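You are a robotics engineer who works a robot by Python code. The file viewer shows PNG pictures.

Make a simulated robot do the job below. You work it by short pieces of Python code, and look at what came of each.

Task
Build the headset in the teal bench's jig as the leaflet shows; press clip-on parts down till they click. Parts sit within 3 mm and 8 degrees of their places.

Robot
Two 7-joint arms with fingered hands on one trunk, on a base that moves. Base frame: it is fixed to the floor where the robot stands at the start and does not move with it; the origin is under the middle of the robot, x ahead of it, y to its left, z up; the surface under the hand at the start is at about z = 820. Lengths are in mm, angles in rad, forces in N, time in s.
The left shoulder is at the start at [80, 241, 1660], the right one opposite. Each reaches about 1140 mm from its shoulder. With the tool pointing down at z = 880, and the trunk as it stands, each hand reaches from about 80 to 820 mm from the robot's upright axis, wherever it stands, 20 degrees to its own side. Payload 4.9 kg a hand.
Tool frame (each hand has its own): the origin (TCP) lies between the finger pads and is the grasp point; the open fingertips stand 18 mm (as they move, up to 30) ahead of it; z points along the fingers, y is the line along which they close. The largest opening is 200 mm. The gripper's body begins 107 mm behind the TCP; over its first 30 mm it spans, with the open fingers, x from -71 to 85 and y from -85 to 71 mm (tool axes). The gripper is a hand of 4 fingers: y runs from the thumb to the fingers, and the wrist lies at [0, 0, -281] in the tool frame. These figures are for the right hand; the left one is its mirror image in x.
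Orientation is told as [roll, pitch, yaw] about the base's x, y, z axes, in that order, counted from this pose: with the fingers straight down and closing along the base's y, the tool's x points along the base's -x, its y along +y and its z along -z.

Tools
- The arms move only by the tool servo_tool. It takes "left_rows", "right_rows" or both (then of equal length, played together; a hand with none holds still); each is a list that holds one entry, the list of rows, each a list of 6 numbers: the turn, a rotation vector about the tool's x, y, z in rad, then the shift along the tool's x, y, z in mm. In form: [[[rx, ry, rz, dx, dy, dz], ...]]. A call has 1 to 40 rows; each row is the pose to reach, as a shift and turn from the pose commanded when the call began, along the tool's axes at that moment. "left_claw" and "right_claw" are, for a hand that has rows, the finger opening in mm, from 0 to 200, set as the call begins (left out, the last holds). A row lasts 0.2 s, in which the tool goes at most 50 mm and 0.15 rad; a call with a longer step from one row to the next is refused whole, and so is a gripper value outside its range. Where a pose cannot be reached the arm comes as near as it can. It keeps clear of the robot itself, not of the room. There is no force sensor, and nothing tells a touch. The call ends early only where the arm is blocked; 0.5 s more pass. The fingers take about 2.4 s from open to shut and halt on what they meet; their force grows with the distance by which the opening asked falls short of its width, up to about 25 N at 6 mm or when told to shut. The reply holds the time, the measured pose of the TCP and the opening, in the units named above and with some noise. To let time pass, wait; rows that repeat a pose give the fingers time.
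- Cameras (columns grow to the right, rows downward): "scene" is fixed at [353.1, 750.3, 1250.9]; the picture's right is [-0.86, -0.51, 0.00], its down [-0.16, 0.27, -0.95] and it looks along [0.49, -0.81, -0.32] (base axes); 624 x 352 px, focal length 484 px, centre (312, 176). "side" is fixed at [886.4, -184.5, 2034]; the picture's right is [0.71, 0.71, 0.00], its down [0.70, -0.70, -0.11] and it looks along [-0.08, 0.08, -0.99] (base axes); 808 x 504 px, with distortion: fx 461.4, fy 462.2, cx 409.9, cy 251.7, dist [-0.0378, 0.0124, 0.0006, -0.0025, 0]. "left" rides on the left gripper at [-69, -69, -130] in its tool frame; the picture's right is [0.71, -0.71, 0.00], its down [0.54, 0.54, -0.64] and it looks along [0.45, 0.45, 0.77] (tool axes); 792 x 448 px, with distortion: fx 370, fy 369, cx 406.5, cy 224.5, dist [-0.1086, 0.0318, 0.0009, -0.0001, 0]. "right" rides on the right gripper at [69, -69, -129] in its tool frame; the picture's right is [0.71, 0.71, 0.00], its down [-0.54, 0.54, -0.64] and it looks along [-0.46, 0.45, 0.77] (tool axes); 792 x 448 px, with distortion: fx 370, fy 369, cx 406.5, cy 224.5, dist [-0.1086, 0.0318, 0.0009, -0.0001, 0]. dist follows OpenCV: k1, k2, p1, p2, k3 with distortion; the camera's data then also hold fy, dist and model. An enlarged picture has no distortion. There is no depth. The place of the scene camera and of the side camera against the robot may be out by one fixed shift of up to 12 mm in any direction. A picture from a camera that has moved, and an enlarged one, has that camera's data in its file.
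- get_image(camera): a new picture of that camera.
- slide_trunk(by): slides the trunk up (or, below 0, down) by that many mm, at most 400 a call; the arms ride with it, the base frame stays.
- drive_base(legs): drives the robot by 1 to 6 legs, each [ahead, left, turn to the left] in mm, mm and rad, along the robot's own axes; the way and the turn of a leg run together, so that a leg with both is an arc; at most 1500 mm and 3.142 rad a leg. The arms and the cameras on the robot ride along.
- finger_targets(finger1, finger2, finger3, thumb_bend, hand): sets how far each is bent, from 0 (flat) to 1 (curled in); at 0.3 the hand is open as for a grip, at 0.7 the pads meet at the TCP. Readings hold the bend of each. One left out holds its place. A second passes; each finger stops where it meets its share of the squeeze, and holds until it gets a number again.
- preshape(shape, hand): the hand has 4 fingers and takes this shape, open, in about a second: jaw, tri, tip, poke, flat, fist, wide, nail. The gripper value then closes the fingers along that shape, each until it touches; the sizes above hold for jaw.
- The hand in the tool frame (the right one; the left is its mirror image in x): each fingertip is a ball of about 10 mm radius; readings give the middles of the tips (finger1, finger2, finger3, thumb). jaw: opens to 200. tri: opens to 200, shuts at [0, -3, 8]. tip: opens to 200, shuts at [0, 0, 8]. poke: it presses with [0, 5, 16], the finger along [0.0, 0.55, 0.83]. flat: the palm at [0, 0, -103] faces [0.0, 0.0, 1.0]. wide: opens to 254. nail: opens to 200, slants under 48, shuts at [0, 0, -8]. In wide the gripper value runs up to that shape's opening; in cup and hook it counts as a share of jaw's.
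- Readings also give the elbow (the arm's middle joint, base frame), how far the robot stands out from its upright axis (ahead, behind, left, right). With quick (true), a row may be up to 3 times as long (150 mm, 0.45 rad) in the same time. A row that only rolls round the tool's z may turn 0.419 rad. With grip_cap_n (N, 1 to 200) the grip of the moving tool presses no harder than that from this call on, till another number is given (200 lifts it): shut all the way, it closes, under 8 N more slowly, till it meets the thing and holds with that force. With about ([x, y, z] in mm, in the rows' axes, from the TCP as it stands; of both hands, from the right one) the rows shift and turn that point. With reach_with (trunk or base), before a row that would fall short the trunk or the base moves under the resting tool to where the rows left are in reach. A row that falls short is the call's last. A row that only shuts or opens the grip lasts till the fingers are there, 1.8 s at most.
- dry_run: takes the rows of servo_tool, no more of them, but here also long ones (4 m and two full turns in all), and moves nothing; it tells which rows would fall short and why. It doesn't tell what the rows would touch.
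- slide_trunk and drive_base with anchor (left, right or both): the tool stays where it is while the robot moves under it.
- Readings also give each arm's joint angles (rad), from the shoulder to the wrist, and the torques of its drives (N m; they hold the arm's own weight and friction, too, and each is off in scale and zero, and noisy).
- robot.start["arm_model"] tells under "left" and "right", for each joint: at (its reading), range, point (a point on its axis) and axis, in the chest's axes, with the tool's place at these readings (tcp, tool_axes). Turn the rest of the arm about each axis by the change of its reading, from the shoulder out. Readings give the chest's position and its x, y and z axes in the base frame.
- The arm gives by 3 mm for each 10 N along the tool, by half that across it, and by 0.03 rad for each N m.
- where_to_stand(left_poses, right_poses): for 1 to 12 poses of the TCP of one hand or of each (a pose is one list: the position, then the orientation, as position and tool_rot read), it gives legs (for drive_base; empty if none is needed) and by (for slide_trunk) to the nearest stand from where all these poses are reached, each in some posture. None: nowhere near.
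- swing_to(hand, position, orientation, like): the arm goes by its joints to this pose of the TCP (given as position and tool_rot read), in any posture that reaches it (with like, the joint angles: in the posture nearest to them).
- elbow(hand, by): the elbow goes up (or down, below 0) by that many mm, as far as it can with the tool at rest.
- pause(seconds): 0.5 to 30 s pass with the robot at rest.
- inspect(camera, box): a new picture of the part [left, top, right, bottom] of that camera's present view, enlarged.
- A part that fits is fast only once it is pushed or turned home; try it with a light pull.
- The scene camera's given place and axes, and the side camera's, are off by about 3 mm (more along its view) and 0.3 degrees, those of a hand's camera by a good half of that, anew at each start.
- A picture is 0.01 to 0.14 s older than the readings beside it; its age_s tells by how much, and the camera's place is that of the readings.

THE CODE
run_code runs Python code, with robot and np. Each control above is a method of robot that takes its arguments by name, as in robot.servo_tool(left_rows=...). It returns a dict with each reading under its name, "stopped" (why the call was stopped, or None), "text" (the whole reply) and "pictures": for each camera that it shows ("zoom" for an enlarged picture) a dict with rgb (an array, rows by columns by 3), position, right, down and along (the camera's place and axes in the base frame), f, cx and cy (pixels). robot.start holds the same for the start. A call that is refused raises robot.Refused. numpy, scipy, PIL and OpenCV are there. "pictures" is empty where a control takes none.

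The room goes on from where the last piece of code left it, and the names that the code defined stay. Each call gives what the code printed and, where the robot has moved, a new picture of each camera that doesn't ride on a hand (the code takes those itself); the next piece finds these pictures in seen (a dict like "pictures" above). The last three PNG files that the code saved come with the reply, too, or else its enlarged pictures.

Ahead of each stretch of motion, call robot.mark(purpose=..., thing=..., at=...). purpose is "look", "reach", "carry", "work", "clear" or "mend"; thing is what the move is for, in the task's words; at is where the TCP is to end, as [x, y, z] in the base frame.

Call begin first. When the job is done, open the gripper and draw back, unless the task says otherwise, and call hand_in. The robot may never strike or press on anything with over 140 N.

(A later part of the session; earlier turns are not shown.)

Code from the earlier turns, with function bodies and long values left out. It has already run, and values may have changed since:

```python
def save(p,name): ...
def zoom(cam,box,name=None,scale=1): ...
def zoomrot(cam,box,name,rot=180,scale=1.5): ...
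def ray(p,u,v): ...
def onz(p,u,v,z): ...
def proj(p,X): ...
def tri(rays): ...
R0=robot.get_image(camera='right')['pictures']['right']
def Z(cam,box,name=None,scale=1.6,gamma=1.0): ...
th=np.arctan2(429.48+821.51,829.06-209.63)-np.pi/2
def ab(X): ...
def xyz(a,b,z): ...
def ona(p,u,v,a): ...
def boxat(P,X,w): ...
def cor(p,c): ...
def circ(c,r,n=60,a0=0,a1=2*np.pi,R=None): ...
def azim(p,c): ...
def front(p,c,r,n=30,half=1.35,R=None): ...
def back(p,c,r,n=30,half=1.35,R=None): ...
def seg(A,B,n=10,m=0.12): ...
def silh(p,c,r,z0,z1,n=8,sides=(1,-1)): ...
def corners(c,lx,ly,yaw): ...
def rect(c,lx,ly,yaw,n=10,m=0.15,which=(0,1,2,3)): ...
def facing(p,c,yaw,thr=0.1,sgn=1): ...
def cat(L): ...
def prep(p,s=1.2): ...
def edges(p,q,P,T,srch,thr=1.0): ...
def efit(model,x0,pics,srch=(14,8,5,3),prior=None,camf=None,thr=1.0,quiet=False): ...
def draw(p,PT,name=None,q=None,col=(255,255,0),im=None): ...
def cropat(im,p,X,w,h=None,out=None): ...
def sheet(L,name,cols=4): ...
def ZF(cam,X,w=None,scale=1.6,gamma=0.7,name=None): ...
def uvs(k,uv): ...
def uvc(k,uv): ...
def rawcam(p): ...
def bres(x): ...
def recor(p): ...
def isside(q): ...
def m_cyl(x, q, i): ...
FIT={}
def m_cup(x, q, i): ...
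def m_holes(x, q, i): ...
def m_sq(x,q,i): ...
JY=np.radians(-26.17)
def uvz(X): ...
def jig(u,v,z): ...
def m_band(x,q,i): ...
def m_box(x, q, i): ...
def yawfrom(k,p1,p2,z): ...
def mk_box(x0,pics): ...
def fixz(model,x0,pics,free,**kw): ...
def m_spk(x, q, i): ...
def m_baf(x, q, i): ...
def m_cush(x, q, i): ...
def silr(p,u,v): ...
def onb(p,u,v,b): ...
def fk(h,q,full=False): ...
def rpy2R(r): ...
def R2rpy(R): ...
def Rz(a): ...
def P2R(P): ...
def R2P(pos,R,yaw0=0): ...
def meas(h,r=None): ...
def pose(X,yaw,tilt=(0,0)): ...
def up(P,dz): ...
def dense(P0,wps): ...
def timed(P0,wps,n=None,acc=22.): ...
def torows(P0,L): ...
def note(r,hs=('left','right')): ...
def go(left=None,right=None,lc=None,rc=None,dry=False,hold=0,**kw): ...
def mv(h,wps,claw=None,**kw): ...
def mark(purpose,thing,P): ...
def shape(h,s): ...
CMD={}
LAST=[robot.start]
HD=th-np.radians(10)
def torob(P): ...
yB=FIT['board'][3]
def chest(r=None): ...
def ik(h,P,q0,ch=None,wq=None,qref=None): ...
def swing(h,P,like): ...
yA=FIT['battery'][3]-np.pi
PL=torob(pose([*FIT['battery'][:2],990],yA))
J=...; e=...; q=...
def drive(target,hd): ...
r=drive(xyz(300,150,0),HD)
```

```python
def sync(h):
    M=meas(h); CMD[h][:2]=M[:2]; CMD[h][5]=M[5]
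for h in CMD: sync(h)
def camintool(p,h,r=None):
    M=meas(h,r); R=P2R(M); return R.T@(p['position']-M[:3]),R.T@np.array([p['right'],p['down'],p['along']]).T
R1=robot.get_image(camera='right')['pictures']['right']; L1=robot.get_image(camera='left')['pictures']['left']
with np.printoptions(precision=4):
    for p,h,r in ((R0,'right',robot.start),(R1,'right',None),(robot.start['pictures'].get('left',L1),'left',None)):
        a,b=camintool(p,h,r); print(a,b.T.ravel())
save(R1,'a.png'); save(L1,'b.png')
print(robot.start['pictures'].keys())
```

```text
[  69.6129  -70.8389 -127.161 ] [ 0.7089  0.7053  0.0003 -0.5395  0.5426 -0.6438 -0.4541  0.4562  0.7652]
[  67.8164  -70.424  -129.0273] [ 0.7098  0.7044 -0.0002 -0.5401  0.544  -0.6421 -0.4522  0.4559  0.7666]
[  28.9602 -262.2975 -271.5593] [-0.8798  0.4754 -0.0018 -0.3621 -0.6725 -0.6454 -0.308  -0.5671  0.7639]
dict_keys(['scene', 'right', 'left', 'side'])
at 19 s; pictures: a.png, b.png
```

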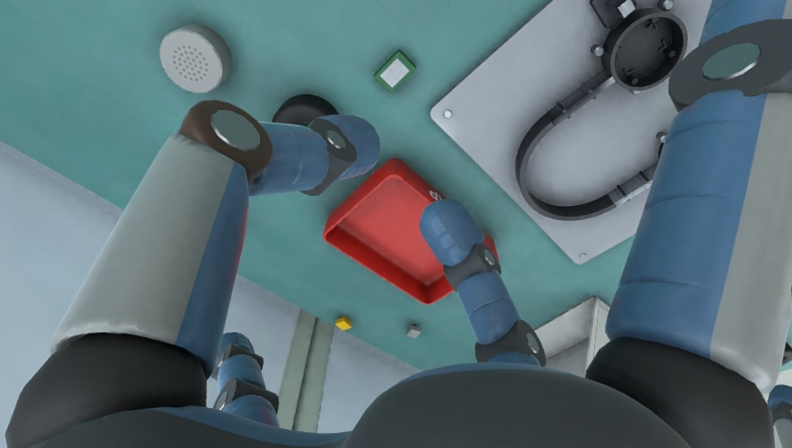

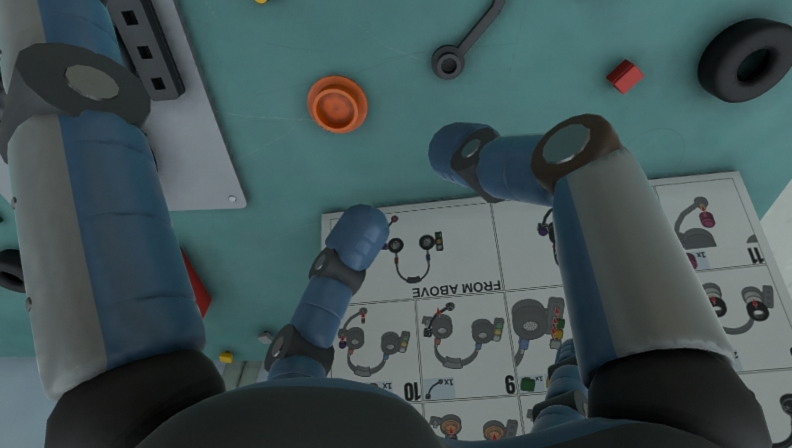

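```python
def nomCT(h):
    s=1 if h=='right' else -1
    al=np.array([-0.4535*s,0.4545,0.7665]); al/=np.linalg.norm(al); rt=np.array([0.7085,0.7057*s,0]); rt-=al*(rt@al); rt/=np.linalg.norm(rt)
    return np.array([69.*s,-69.5,-129.]),np.array([rt,np.cross(al,rt),al]).T
CT={h:nomCT(h) for h in ('left','right')}
with np.printoptions(precision=4):
    print(camintool(L1,'left')[0],camintool(L1,'left')[1].T.ravel()); print(CT['left'][1].T.ravel()); print(camintool(robot.start['pictures']['left'],'left',robot.start)[0],camintool(robot.start['pictures']['left'],'left',robot.start)[1].T.ravel())
def incam(p,pos,A):
    q=dict(p); q['position']=pos; q['right'],q['down'],q['along']=A.T; return q
def toolcam(p,h,d=np.zeros(3)): return incam(p,CT[h][0]+d,CT[h][1])
def capsule(q,c,r,L=14,n=24,half=1.45):
    c=np.array(c,float); o=q['position']; d=c-o; D=np.linalg.norm(d); d/=D
    e1=np.array([0,0,1.])-d*d[2]; e1/=np.linalg.norm(e1); e2=np.cross(d,e1)
    R=np.array([e1,e2,d]).T
    return cat([circ(c-d*r*r/D,r*np.sqrt(1-(r/D)**2),n,-half,half,R),silh(q,c,r,c[2]-L,c[2],8)])
FT={}
ims=[]
for h,box in (('right',[300,95,520,275]),('left',[300,95,520,275])):
    p=Z(h,box,None,1.6,0.7); w=26.85 if h=='right' else 26.6; FT[h]=p
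    m=lambda x,q,i:cat([capsule(q,[0,s*w,8],x[3]) for s in (1,-1)])
    xx=efit(m,[0,0,0,10.3],[p],srch=(12,8,5,3),camf=lambda x,p,i:toolcam(p,h,x[:3])); print(h,xx,CT[h][0]+xx[:3])
    q=toolcam(p,h,xx[:3]); draw(p,m(xx,q,0),'a.png' if h=='right' else 'b.png',q=q)
```

```text
[ -67.6862  -67.072  -128.9695] [ 0.708  -0.7061 -0.0001  0.5411  0.5425 -0.6426  0.4538  0.4549  0.7662]
[ 0.7082 -0.706  -0.0004  0.541   0.5431 -0.6421  0.4536  0.4546  0.7666]
[ -67.7423  -70.3289 -128.8655] [ 0.7067 -0.7075 -0.0002  0.5421  0.5416 -0.6425  0.4547  0.4539  0.7664]
  fit n=25 med=0.48 px inl=0.76
right [-0.48  0.21  2.93 11.01] [  68.52  -69.29 -126.07]
  fit n=29 med=1.26 px inl=0.55
left [-0.23  0.24 -0.19 10.17] [ -69.23  -69.26 -129.19]
at 19 s; pictures: a.png, b.png
```

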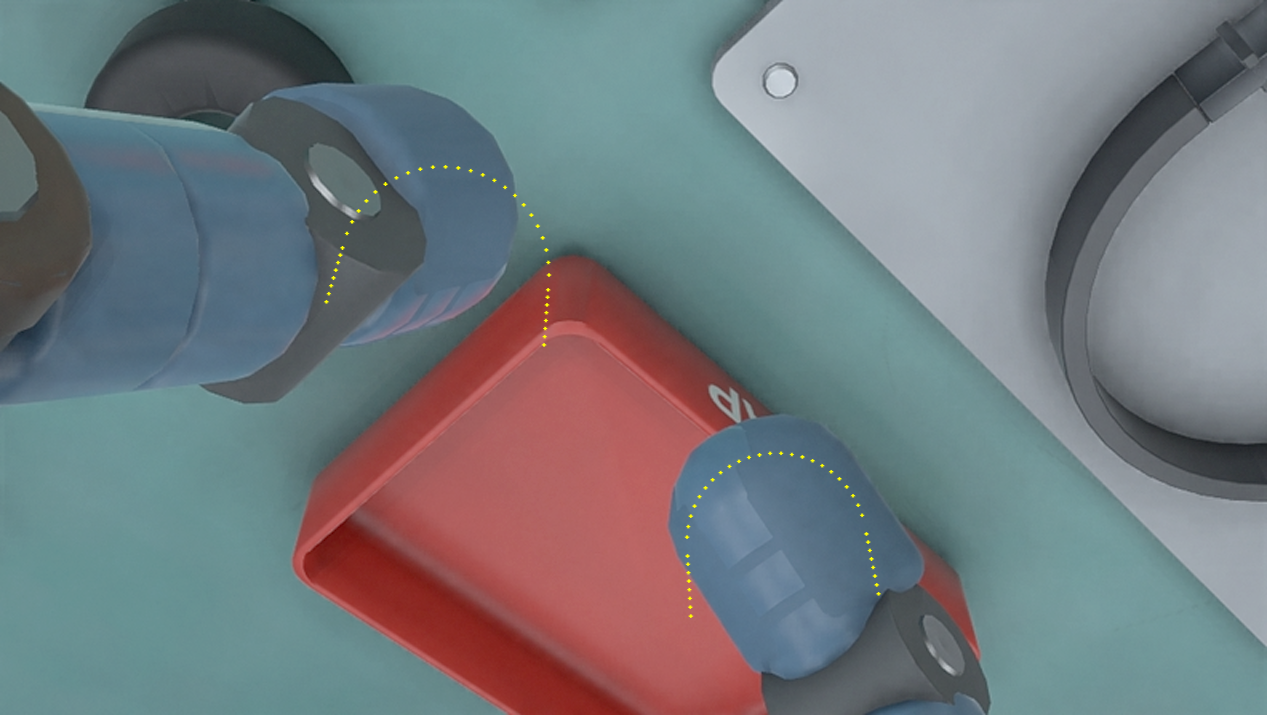

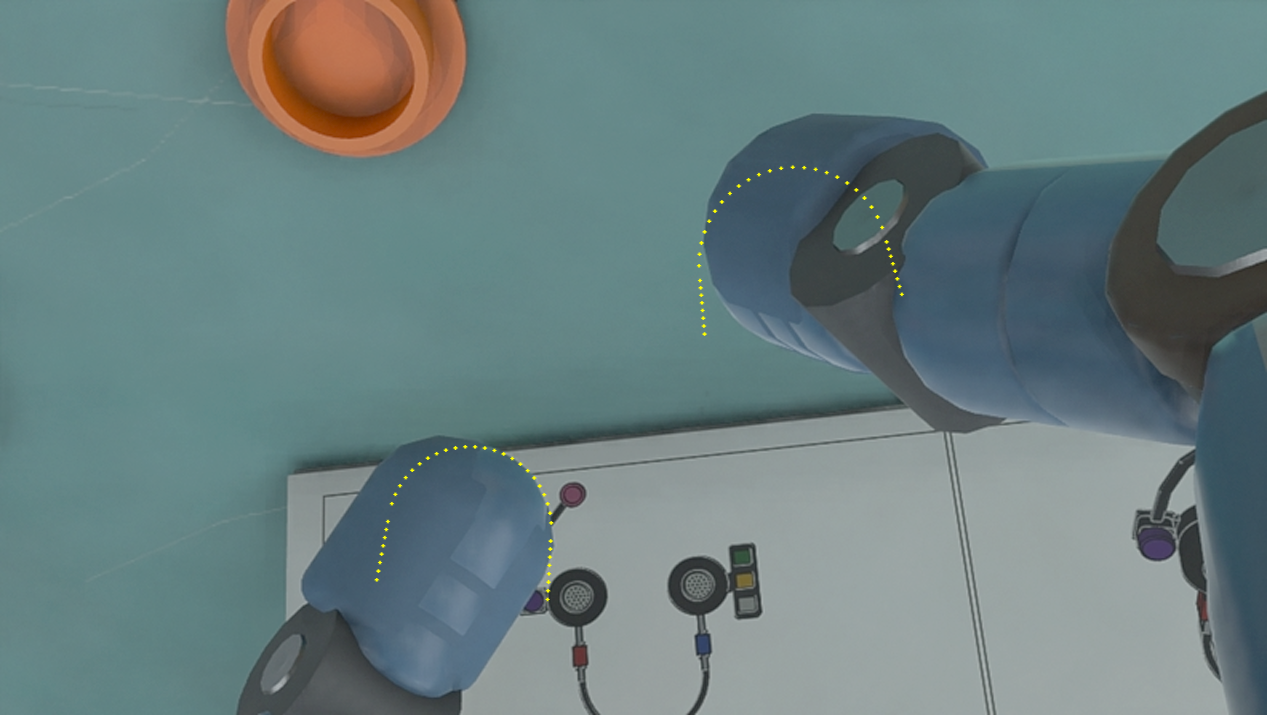

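```python
def capsule2(q,c,ax,r,L=13,n=24,half=1.45):
    c=np.array(c,float); ax=np.array(ax,float); o=q['position']; d=c-o; D=np.linalg.norm(d); d/=D
    e1=ax-d*(d@ax); e1/=np.linalg.norm(e1); e2=np.cross(d,e1); R=np.array([e1,e2,d]).T
    dp=np.linalg.norm(np.cross(c-o,ax)); f=np.cross(e2,ax); f=f*np.sign(f@d); k=r/dp
    return cat([circ(c-d*r*r/D,r*np.sqrt(1-(r/D)**2),n,-half,half,R)]+[seg(c+s*e2*r*np.sqrt(1-k*k)-f*r*k,c+s*e2*r*np.sqrt(1-k*k)-f*r*k-ax*L,8) for s in (1,-1)])
ims=[]
for h in ('right','left'):
    p=FT[h]; w=26.85 if h=='right' else 26.6
    m=lambda x,q,i:cat([capsule2(q,[0,s*(w+x[5]),8],[0,-s*np.sin(x[4]),np.cos(x[4])],x[3]) for s in (1,-1)])
    xx=efit(m,[0,0,0,11.3,0.55,1.5],[p],srch=(25,18,12,8,5,4),camf=lambda x,p,i:toolcam(p,h,x[:3]),prior=lambda x:x[:3]/1.5); print(h,xx,CT[h][0]+xx[:3])
    q=toolcam(p,h,xx[:3]); ims.append(draw(p,m(xx,q,0),q=q))
sheet(ims,'a.png',1)
```

```text
fit n=37 med=1.41 px inl=0.57
right [-1.16 -0.67 -0.24 13.35  0.25  2.64] [  67.84  -70.17 -129.24]
  fit n=65 med=0.56 px inl=0.83
left [ 0.06  0.93 -0.49 12.52  0.55  3.6 ] [ -68.94  -68.57 -129.49]
at 19 s; pictures: a.png
```

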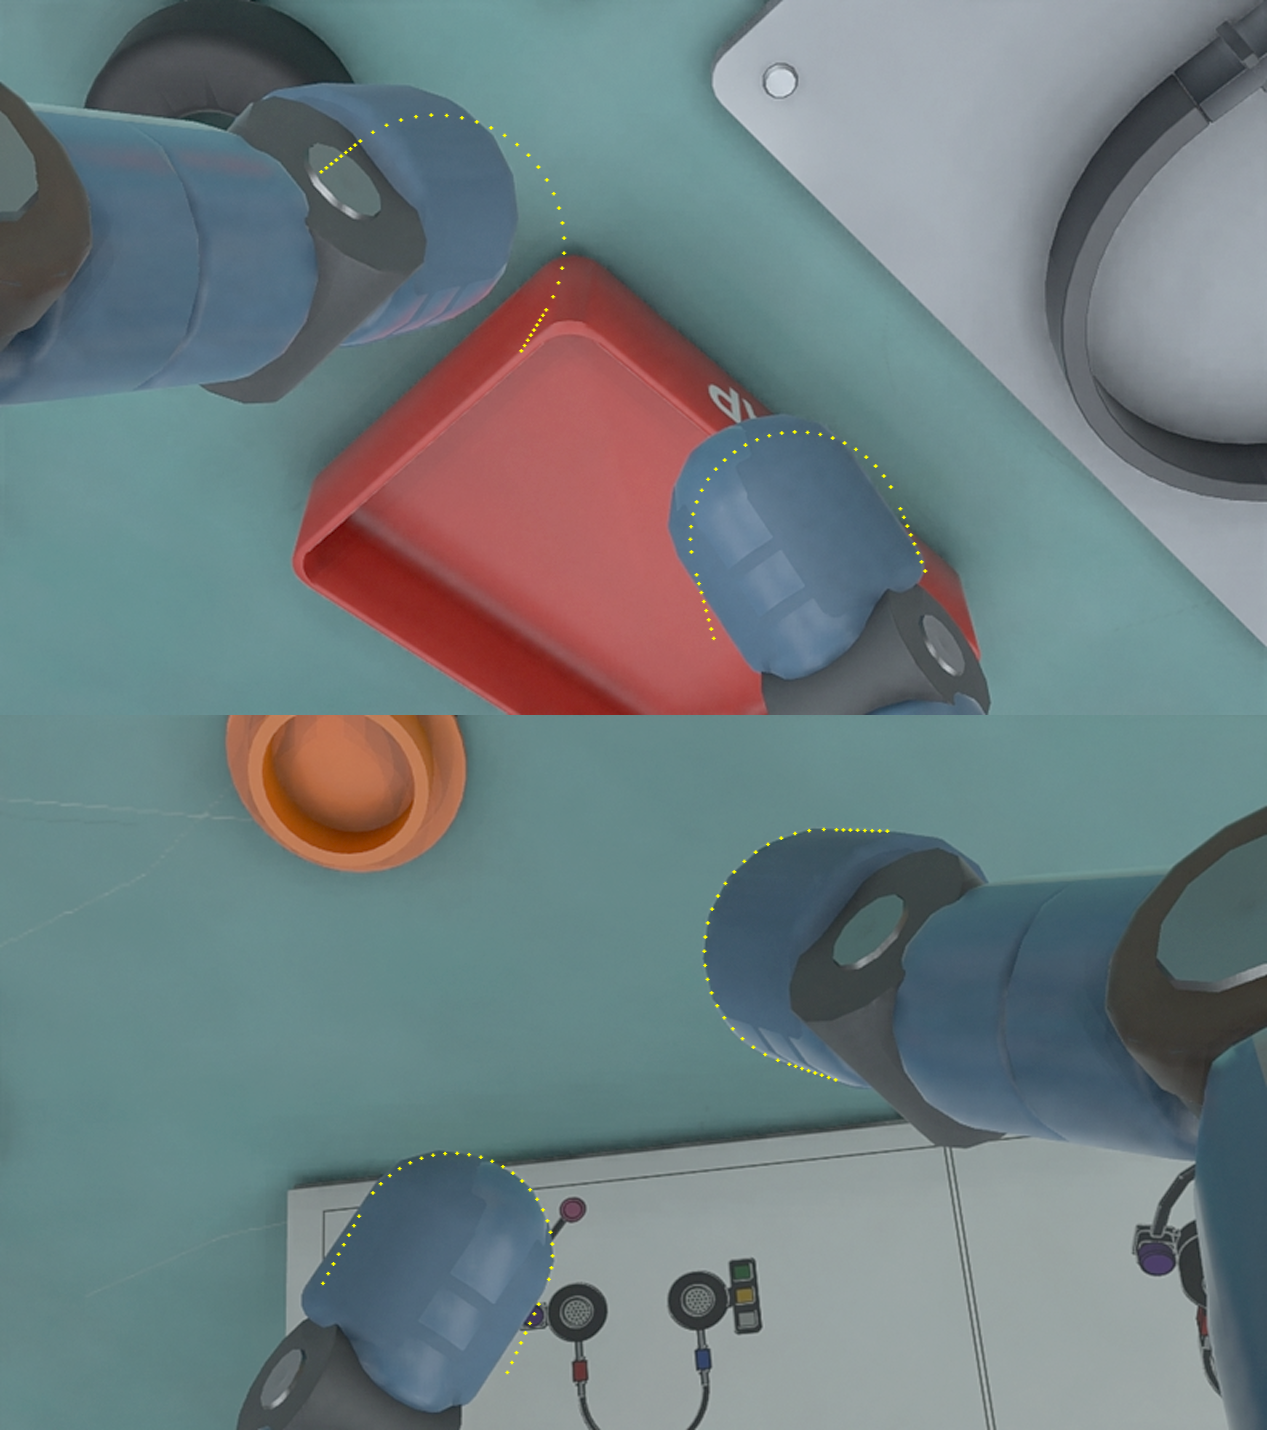

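```python
WW=[26.85,26.6]; HH=['right','left']
def m(x,q,i): return cat([capsule2(q,[0,s*(WW[i]+x[8]),8+x[9]],[0,-s*np.sin(x[7]),np.cos(x[7])],x[6],half=1.5) for s in (1,-1)])
cf=lambda x,p,i:toolcam(p,HH[i],x[3*i:3*i+3])
xx=efit(m,[2,2,0,0,1,0,12.5,0.55,3.6,0],[FT['right'],FT['left']],srch=(18,12,8,5,4),camf=cf,prior=lambda x:np.r_[x[:6]/1.5,x[9]/3]); print(xx)
sheet([draw(FT[h],m(xx,cf(xx,FT[h],i),i),q=cf(xx,FT[h],i)) for i,h in enumerate(HH)],'a.png',1)
FX=xx.copy()
def ZH(h,X,w=132,name=None,scale=1.6,gamma=0.7,M=None):
    M=meas(h) if M is None else M; R=P2R(M); pos=M[:3]+R@CT[h][0]; A=R@CT[h][1]
    base=incam(R0,pos,A); p=Z(h,boxat(base,X,w),name,scale,gamma); p['given']={k:p[k] for k in ('position','right','down','along')}; p['M']=M; p['h']=h
    return incam(p,pos,A)
def shifted(x,p,i): return dict(p,position=p['position']+x[:3])
cR=jig(0,-60,844.4); cL=jig(0,60,844.4)
pr=[ZH('right',cR),ZH('right',jig(110,0,844),200),ZH('right',FIT['board'][:3]),ZH('right',np.r_[FIT['gril2'][:2],835])]
mr=lambda x,q,i:[cat([circ(cR,28.9),circ(cR,25.9)]),cat([circ(jig(85,0,844),r,50,JY-1.45,JY+1.45) for r in (62.5,57.3)]),rect(FIT['board'][:3],29.3,19.6,FIT['board'][3]),circ(FIT['gril2'][:3],23.2)][i]
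x0=efit(mr,[0,0,0],pr,srch=(25,18,12,8,5,3),camf=shifted); print('right cam shift, tool axes',P2R(meas('right')).T@x0,'world',x0)
sheet([draw(p,mr(0,0,i),q=shifted(x0,p,i))[::2,::2] for i,p in enumerate(pr)],'b.png',2)
```

```text
fit n=94 med=0.69 px inl=0.74
[ 3.13  1.19 -1.74  0.82  1.67  1.59 12.38  0.55  3.28  0.63]
  fit n=228 med=0.84 px inl=0.78
right cam shift, tool axes [-1.33 -0.48  0.97] world [ 0.98 -1.02 -0.96]
at 19 s; pictures: a.png, b.png
```

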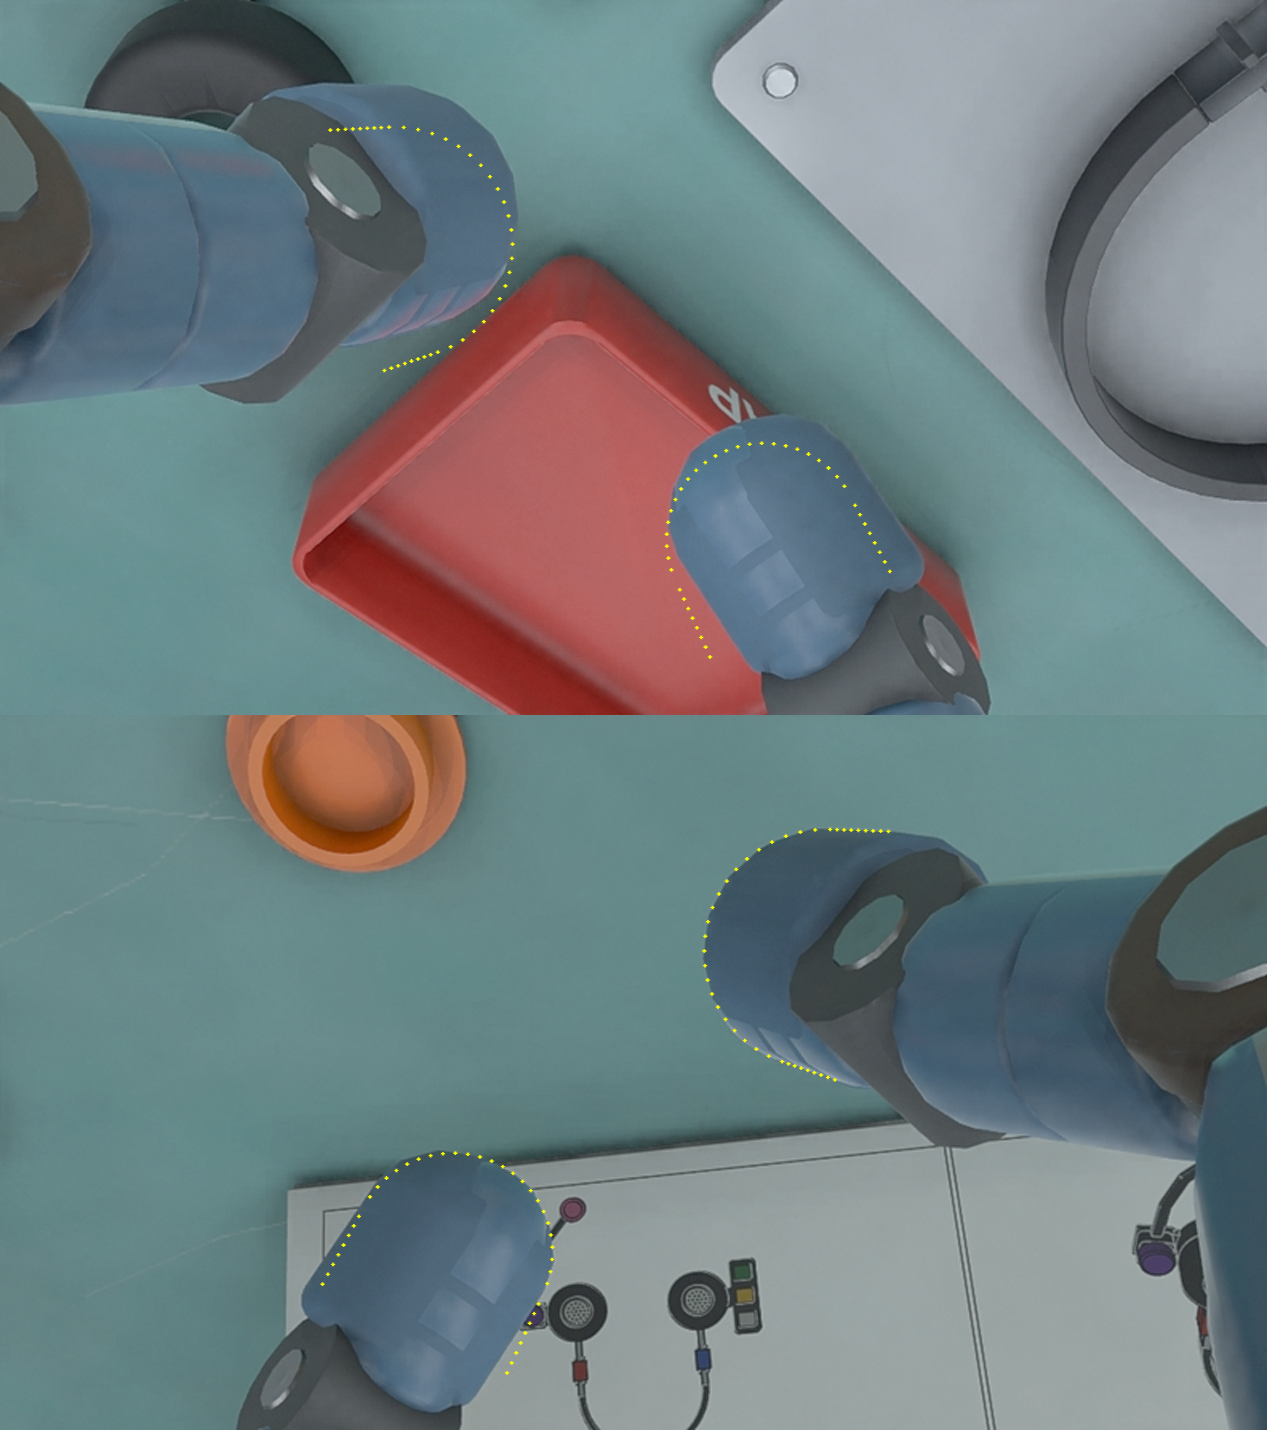

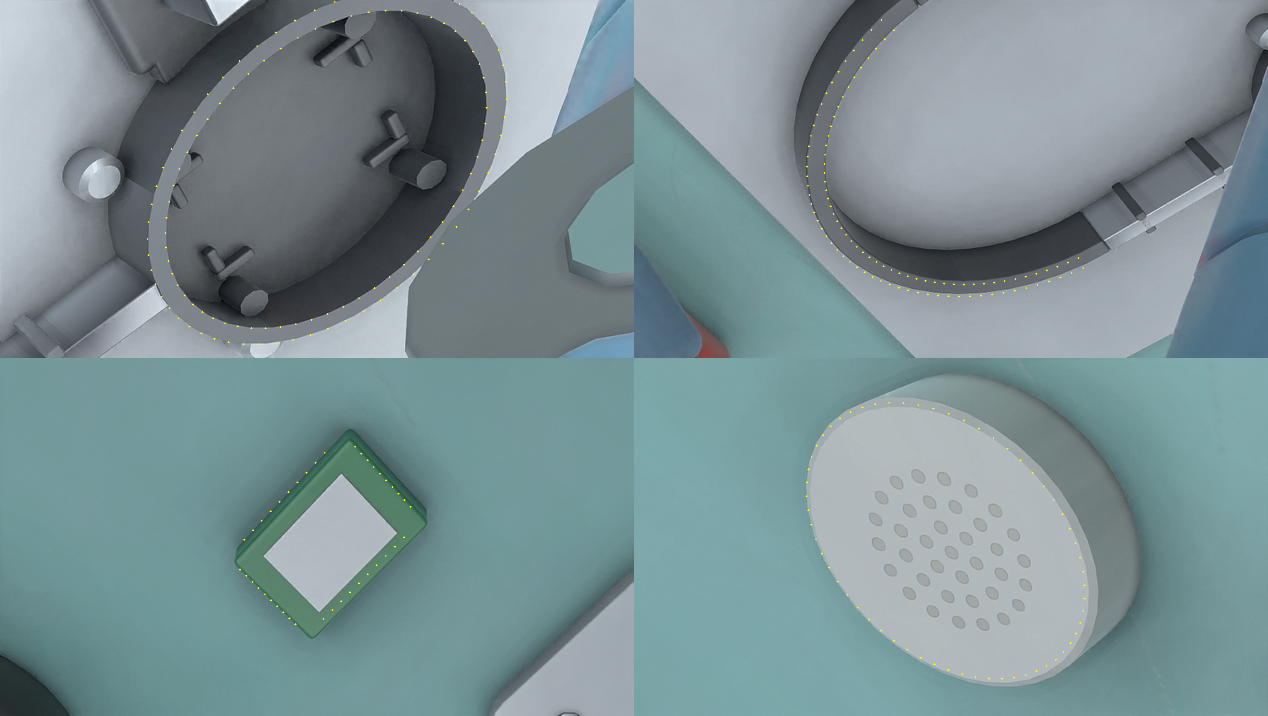

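```python
A=CT['right'][1]; g=A[:,1]*2.2+A[:,0]*0.3+[0,1,0]
best=None
for d0 in ([-0.5,2,-1],[-1.5,2,-1],[-1,1,-2],[0,2,-2],[-2,1,-1]):
    xx=efit(m,[*d0,0,1,0,12.5,0.55,3.6,0],[FT['right'],FT['left']],srch=(14,8,5,4),camf=cf,prior=lambda x:np.r_[x[:6]/1.0,x[9]/2]); print(xx)
sheet([draw(FT[h],m(xx,cf(xx,FT[h],i),i),q=cf(xx,FT[h],i)) for i,h in enumerate(HH)],'a.png',1)
```

```text
fit n=104 med=0.73 px inl=0.72
[-0.51  1.92  0.84 -1.15 -0.29 -1.26 12.74  0.55  4.18  1.68]
  fit n=138 med=0.94 px inl=0.73
[ 0.58  2.81 -1.42 -0.83  0.08  0.7  12.73  0.56  3.94  2.86]
  fit n=107 med=0.85 px inl=0.68
[-0.75  1.17  0.33 -0.93 -0.07 -0.76 12.7   0.55  4.05  1.71]
  fit n=138 med=0.85 px inl=0.70
[ 0.57  2.81 -1.44 -0.81  0.07  0.72 12.71  0.56  3.93  2.88]
  fit n=107 med=0.85 px inl=0.66
[-0.78  1.22  0.39 -0.96 -0.1  -0.82 12.71  0.55  4.07  1.71]
at 19 s; pictures: a.png
```

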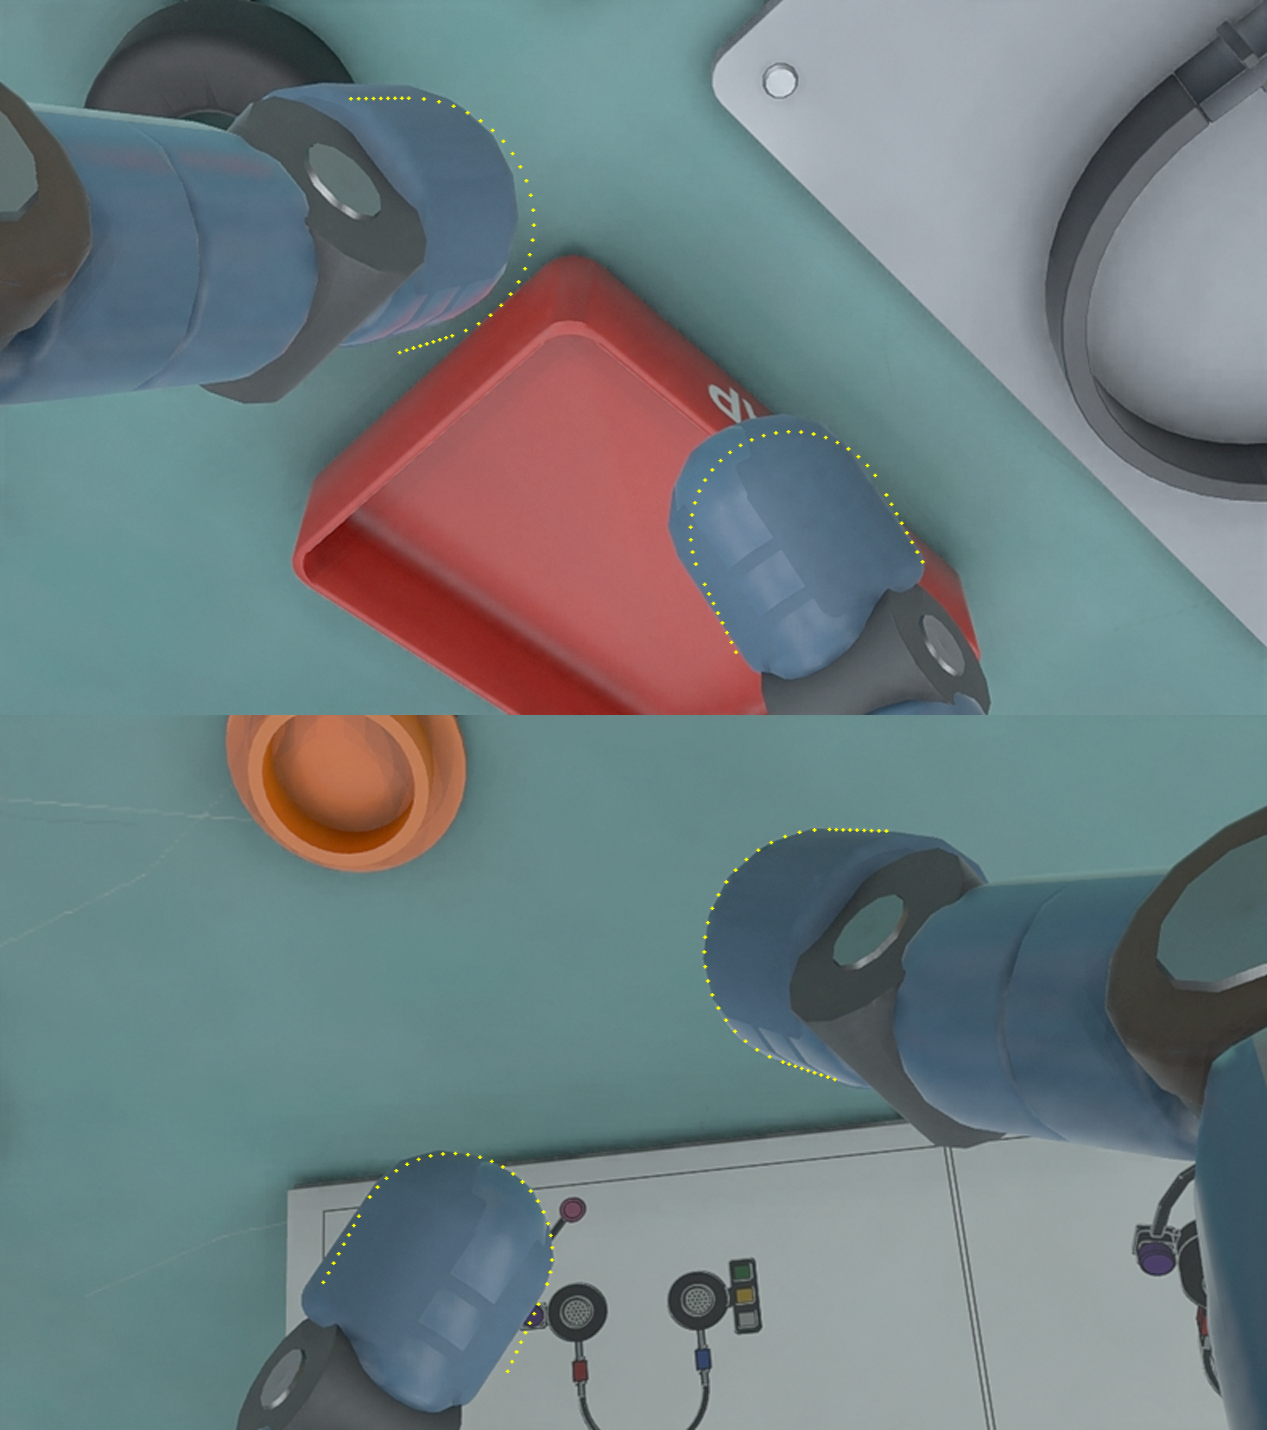

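```python
CT['right']=(nomCT('right')[0]+[0.2,2.3,-1.2],nomCT('right')[1]); CT['left']=(nomCT('left')[0]+[-0.4,-0.3,0.7],nomCT('left')[1])
p=ZH('right',FIT['board'][:3])
def m_board(x,q,i): return cat([rect([x[0],x[1],x[2]],x[4],x[5],x[3]),rect([x[0],x[1],x[2]+0.3],x[6],x[7],x[3])])
T=onz(p,660,370,827)
xx=fixz(m_board,[T[0],T[1],827,yB,29.5,19.6,20,14],[p],(0,1,3,4,5,6,7),srch=(14,8,5,3)); print(ab(xx[:3]),np.degrees(xx[3]),xx[4:],ab(FIT['board'][:3]))
draw(p,m_board(xx,p,0),'a.png')
G=pose([xx[0],xx[1],840.3],xx[3]); print(G-CMD['right'])
```

```text
fit n=66 med=0.22 px inl=0.95
[ 864.8  -121.27  827.  ] -26.785632372932156 [30.   19.95 19.52 13.74] [ 866.3  -122.79  826.02]
[  -1.01  -11.32 -159.7     0.      0.     -0.01]
at 19 s; pictures: a.png
```

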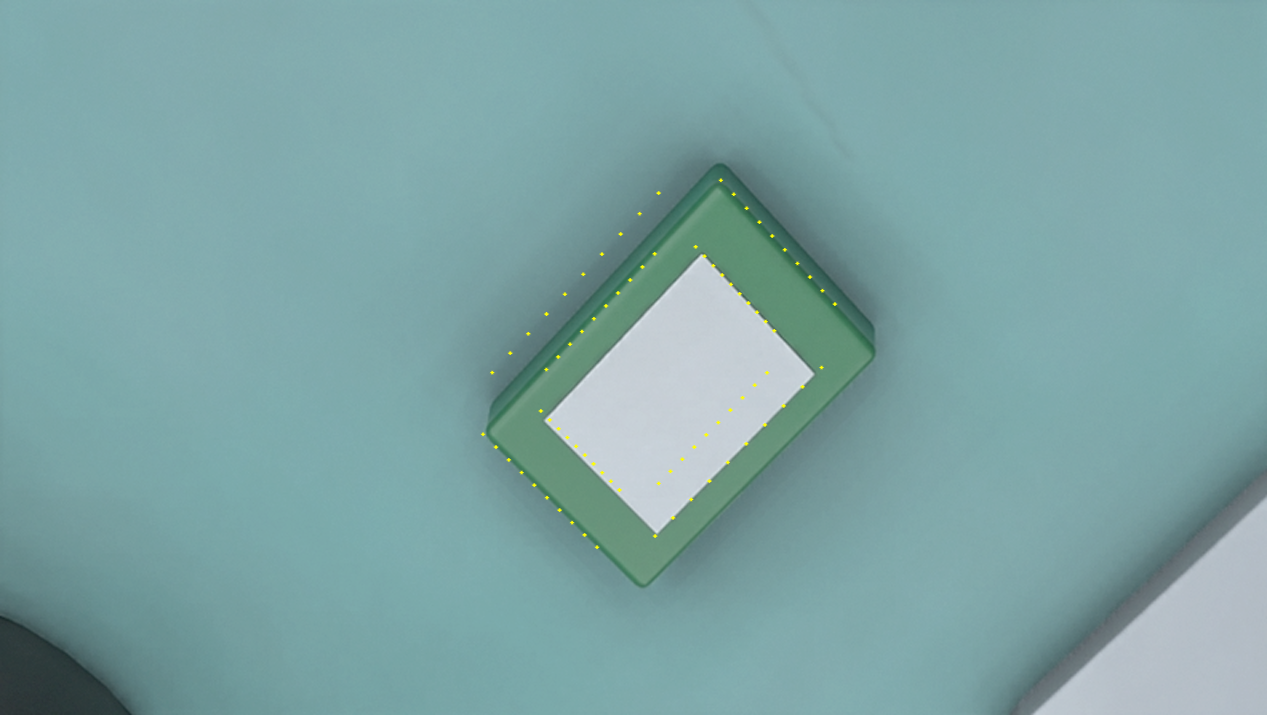

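```python
T=onz(p,680,394,827.3)
xx=fixz(m_board,[T[0],T[1],827,yB,30,20,19.5,13],[p],(0,1,3,4,5,6,7),srch=(8,5,3)); print(ab(xx[:3]),np.degrees(xx[3]),xx[4:])
assert np.linalg.norm(xx[:2]-T[:2])<0.7
G=pose([xx[0],xx[1],840.5],xx[3]); BD=xx.copy()
mark('reach','circuit board',G)
r=mv('right',[(up(G,60),47,40),(up(G,12),30),(G,8)])
print(r['right_fingertips'])
p=ZH('right',BD[:3],200,'a.png'); s=ZF('scene',BD[:3]+[0,0,10],name='b.png',scale=2)
```

```text
fit n=75 med=0.14 px inl=1.00
[ 864.82 -118.33  827.  ] -26.764240481491115 [30.01 19.53 19.5  13.94]
t20.9 right abz [ 869.24 -120.28  844.8 ] yaw -26.5 err [ 3.09 -3.71  4.3 ] [-8.  4.  5.] w 34.8 q [-0.06  0.19 -0.08  1.23  0.01 -1.42 -1.59] chest z 1661.5
[[143.6, 0.1, -11.9], [0.1, 26.8, 8.1], [-145.0, 0.3, -11.3], [0.5, -23.2, 5.9]]
at 21 s; pictures: scene, side, a.png, b.png
```

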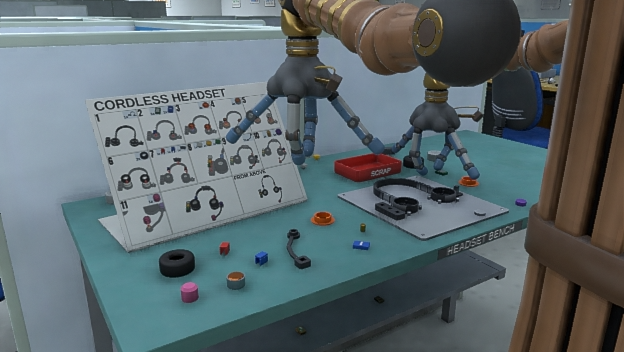

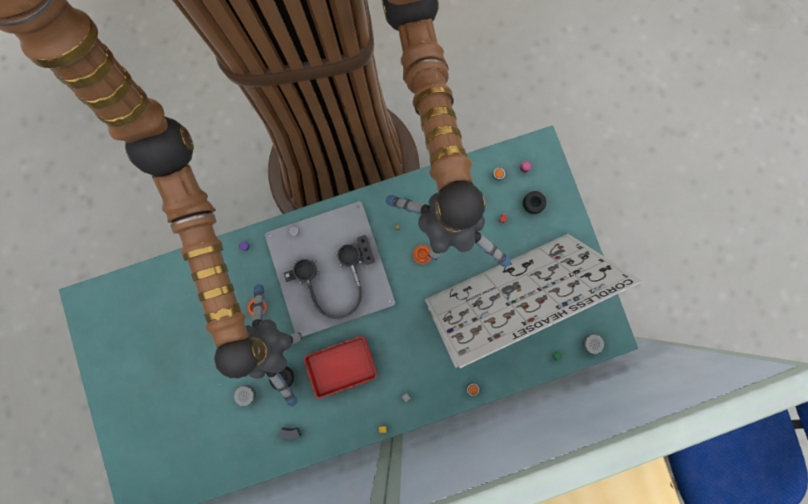

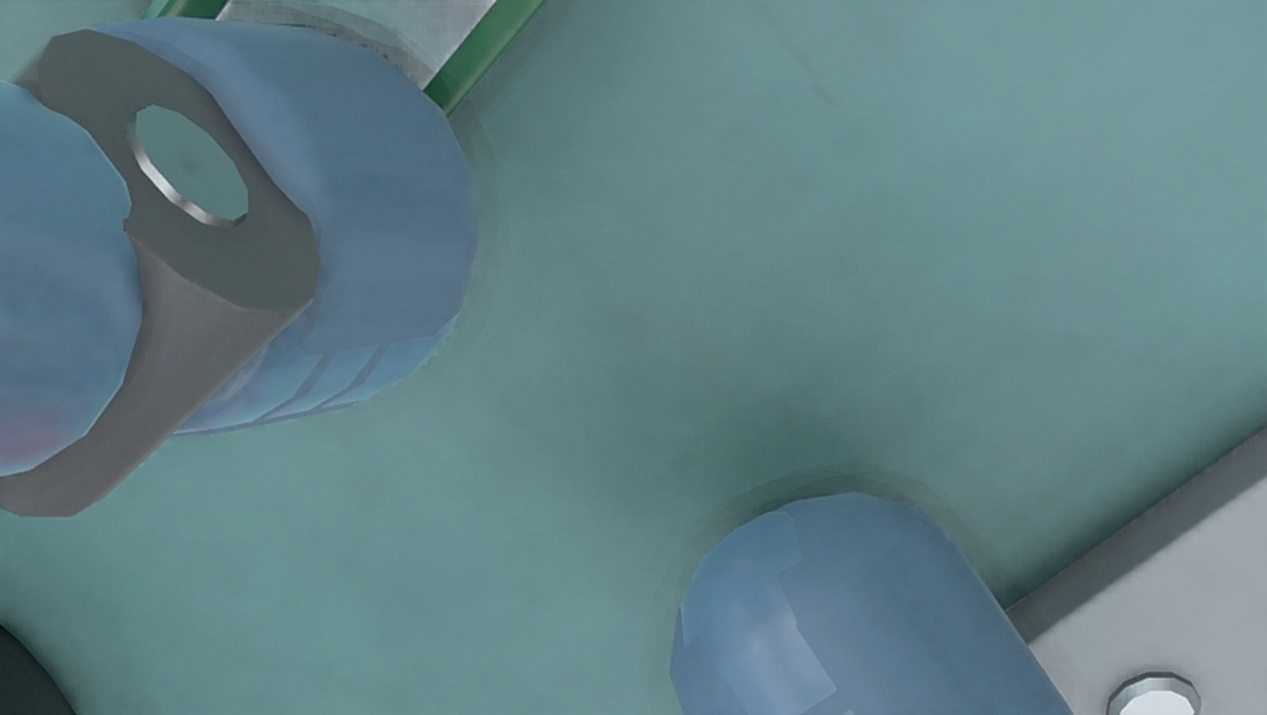

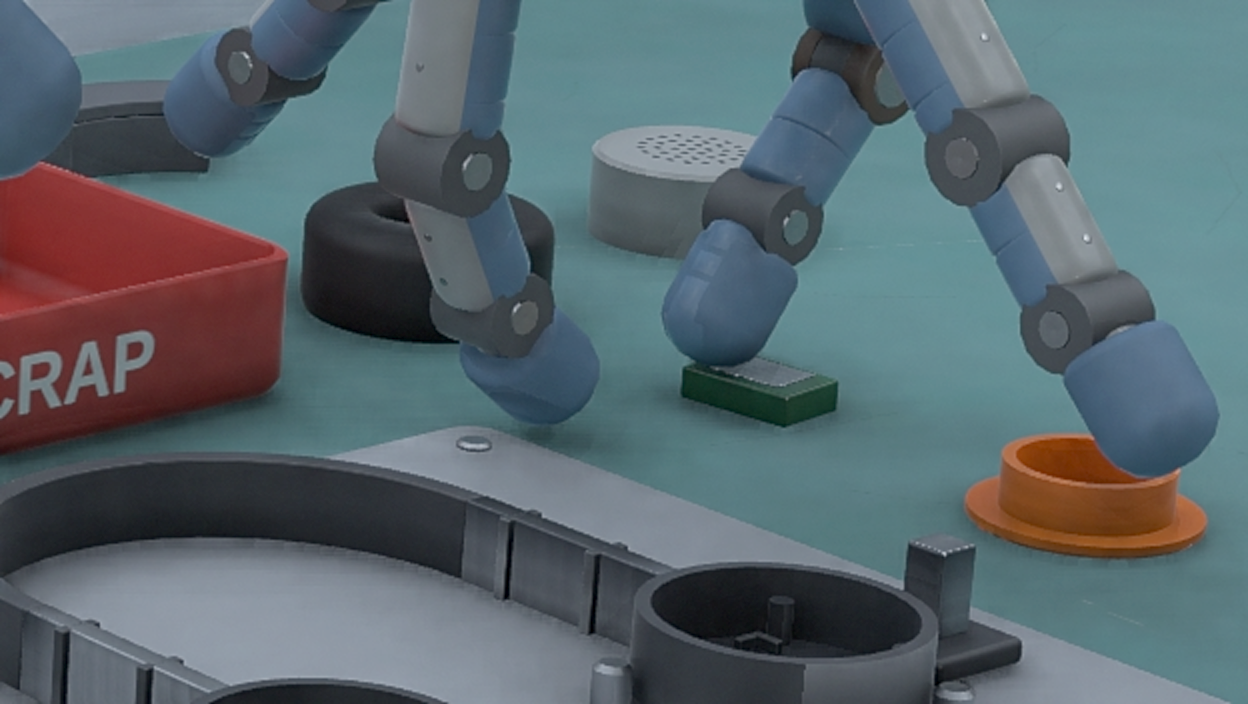

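```python
K=[onz(s,*uv,z) for uv,z in (((682,366),826.3),((787,398),826.3),((837,380),826.3),((786,424),819.3))]
print([ab(k) for k in K]); c=(K[0]+K[2])/2; print(ab(c),np.degrees(np.arctan2(*(K[0]-K[1])[1::-1])))
p=ZH('right',c,240,'a.png'); s2=ZF('side',c,name='b.png')
print(LAST[0]['text'])
```

```text
[array([ 872.38, -144.39,  826.3 ]), array([ 842.7 , -147.06,  826.3 ]), array([ 845.73, -166.69,  826.3 ]), array([ 844.05, -149.06,  819.3 ])]
[ 859.05 -155.54  826.3 ] -21.204635415188697
t: 20.9
left_position: [833.0, -7.6, 989.8]
left_tool_rot: [0.001, -0.001, -2.851]
left_width: 33.7
left_shape: tip
left_bend: [0.0, 0.63, 0.0, 0.63]
left_fingertips: [[-142.2, -0.3, -10.7], [0.4, 26.5, 7.9], [146.0, 0.4, -13.1], [-0.2, -26.3, 7.7]]
left_joint angles: [-0.145, -0.279, 0.202, 2.07, 0.059, -1.794, -0.698]
left_joint torques: [-0.55, 7.63, 4.36, 9.63, -0.17, 0.32, -0.39]
left_elbow: [487.7, 218.4, 1220.4]
right_position: [725.6, -493.5, 844.8]
right_tool_rot: [-0.009, 0.0, -0.462]
right_width: 34.8
right_shape: tip
right_bend: [0.0, 0.64, 0.0, 0.63]
right_fingertips: [[143.6, 0.1, -11.9], [0.1, 26.8, 8.1], [-145.0, 0.3, -11.3], [0.5, -23.2, 5.9]]
right_joint angles: [-0.058, 0.194, -0.082, 1.227, 0.005, -1.419, -1.59]
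right_joint torques: [-0.14, 13.57, 2.93, 7.37, 0.4, -0.13, -0.17]
right_elbow: [371.4, -299.1, 1231.1]
right joints allow a turn about the tool's z of: [4.712, -1.396]
trunk travel left (down, up): [-678.0, 162.0]
robot x, y, heading: [339.6, 6.6, -0.621]
stands out: [764.0, 300.0, 411.0, 323.0]
chest position: [338.9, 2.9, 1661.5]
chest axes: [[0.8138, -0.5811, -0.0015], [0.5811, 0.8138, -0.0006], [0.0015, -0.0004, 1.0]]
at 21 s; pictures: a.png, b.png
```

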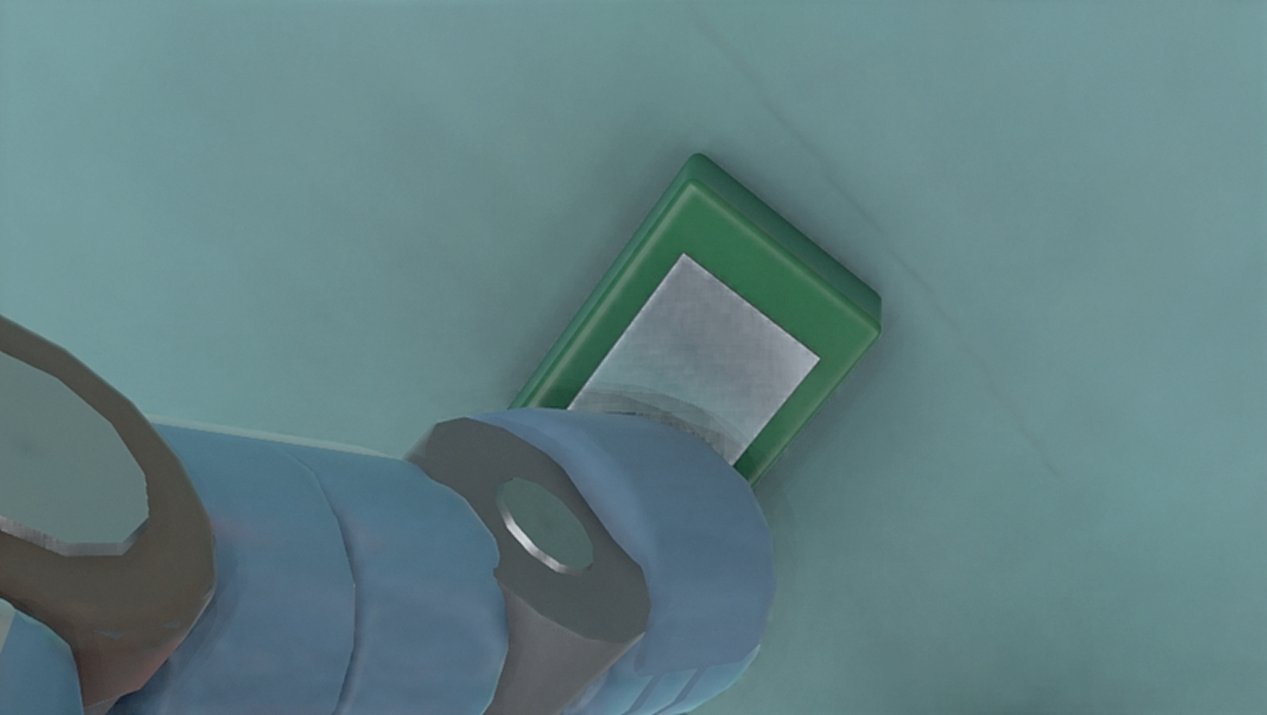

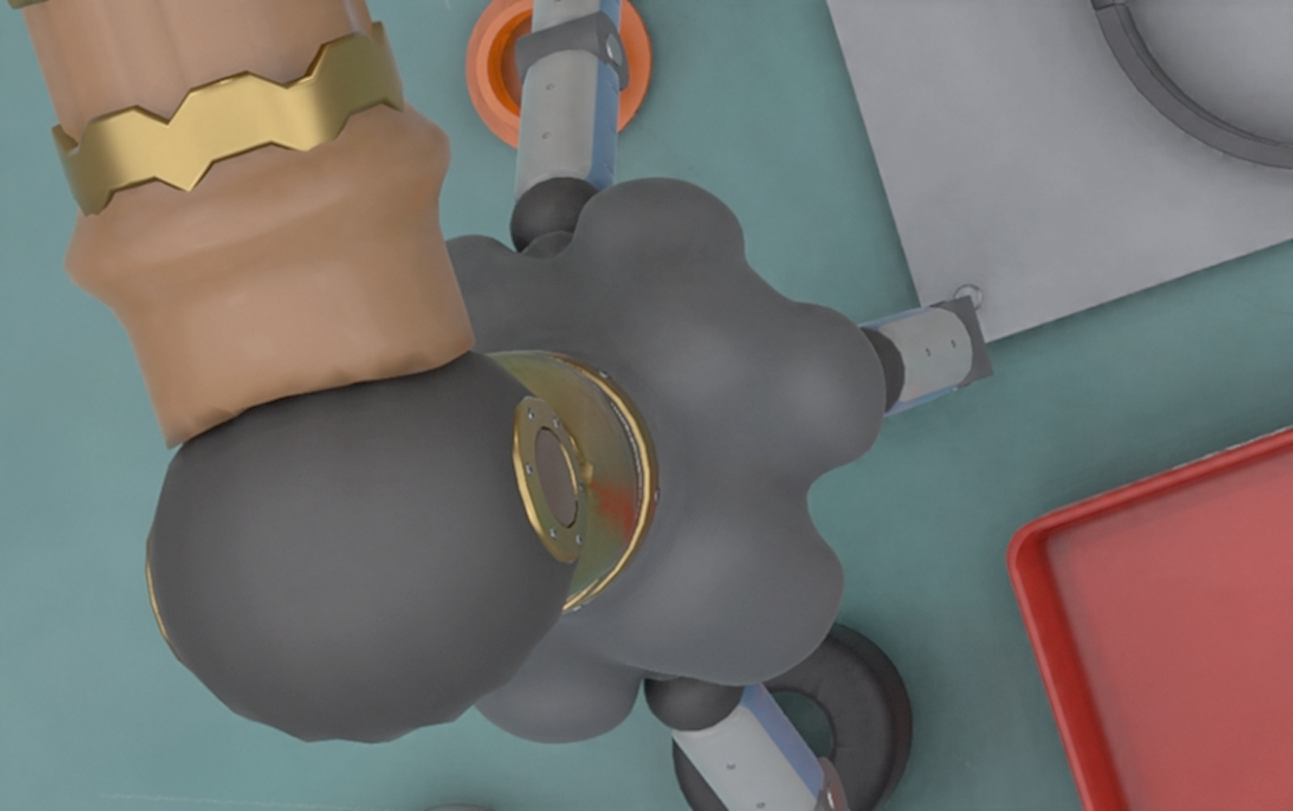

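```python
A,B,C=[onz(p,*uv,827.3) for uv in ((684,254),(820,358),(569,408))]
e=(C-A)/np.linalg.norm(C-A); c=(A+B)/2+e*9.75; yw=np.arctan2(e[1],e[0]); print(ab(c),np.degrees(yw),np.linalg.norm(B-A))
G=pose([c[0],c[1],840.5],yw)
mark('mend','circuit board',up(G,14))
P=CMD['right']
r=mv('right',[(up(P,22),15,8),(up(G,20),20,6),(up(G,14),8)])
print(r['right_fingertips'])
p=ZH('right',c,200); xx=fixz(m_board,[c[0],c[1],827,yw,30,20,19.5,14],[p],(0,1,3),srch=(25,15,8,5,3)); print(ab(xx[:3]),np.degrees(xx[3]))
draw(p,m_board(xx,p,0),'a.png'); s=ZF('scene',c+[0,0,10],name='b.png',scale=2)
```

```text
[ 857.52 -151.92  827.3 ] -20.40207625797896 13.924336531998758
t22.2 right abz [ 861.91 -152.81  853.2 ] yaw -19.9 err [ 3.53 -2.75 -1.3 ] [ 2. -1.  8.] w 34.1 q [ 0.    0.17 -0.07  1.28  0.01 -1.45 -1.78] chest z 1661.6
[[143.6, 0.1, -11.9], [0.1, 26.8, 8.1], [-145.0, 0.3, -11.3], [-0.7, -26.8, 8.3]]
  fit n=38 med=1.10 px inl=0.61
[ 857.4  -152.87  827.  ] -22.63985212804548
at 22 s; pictures: scene, side, a.png, b.png
```

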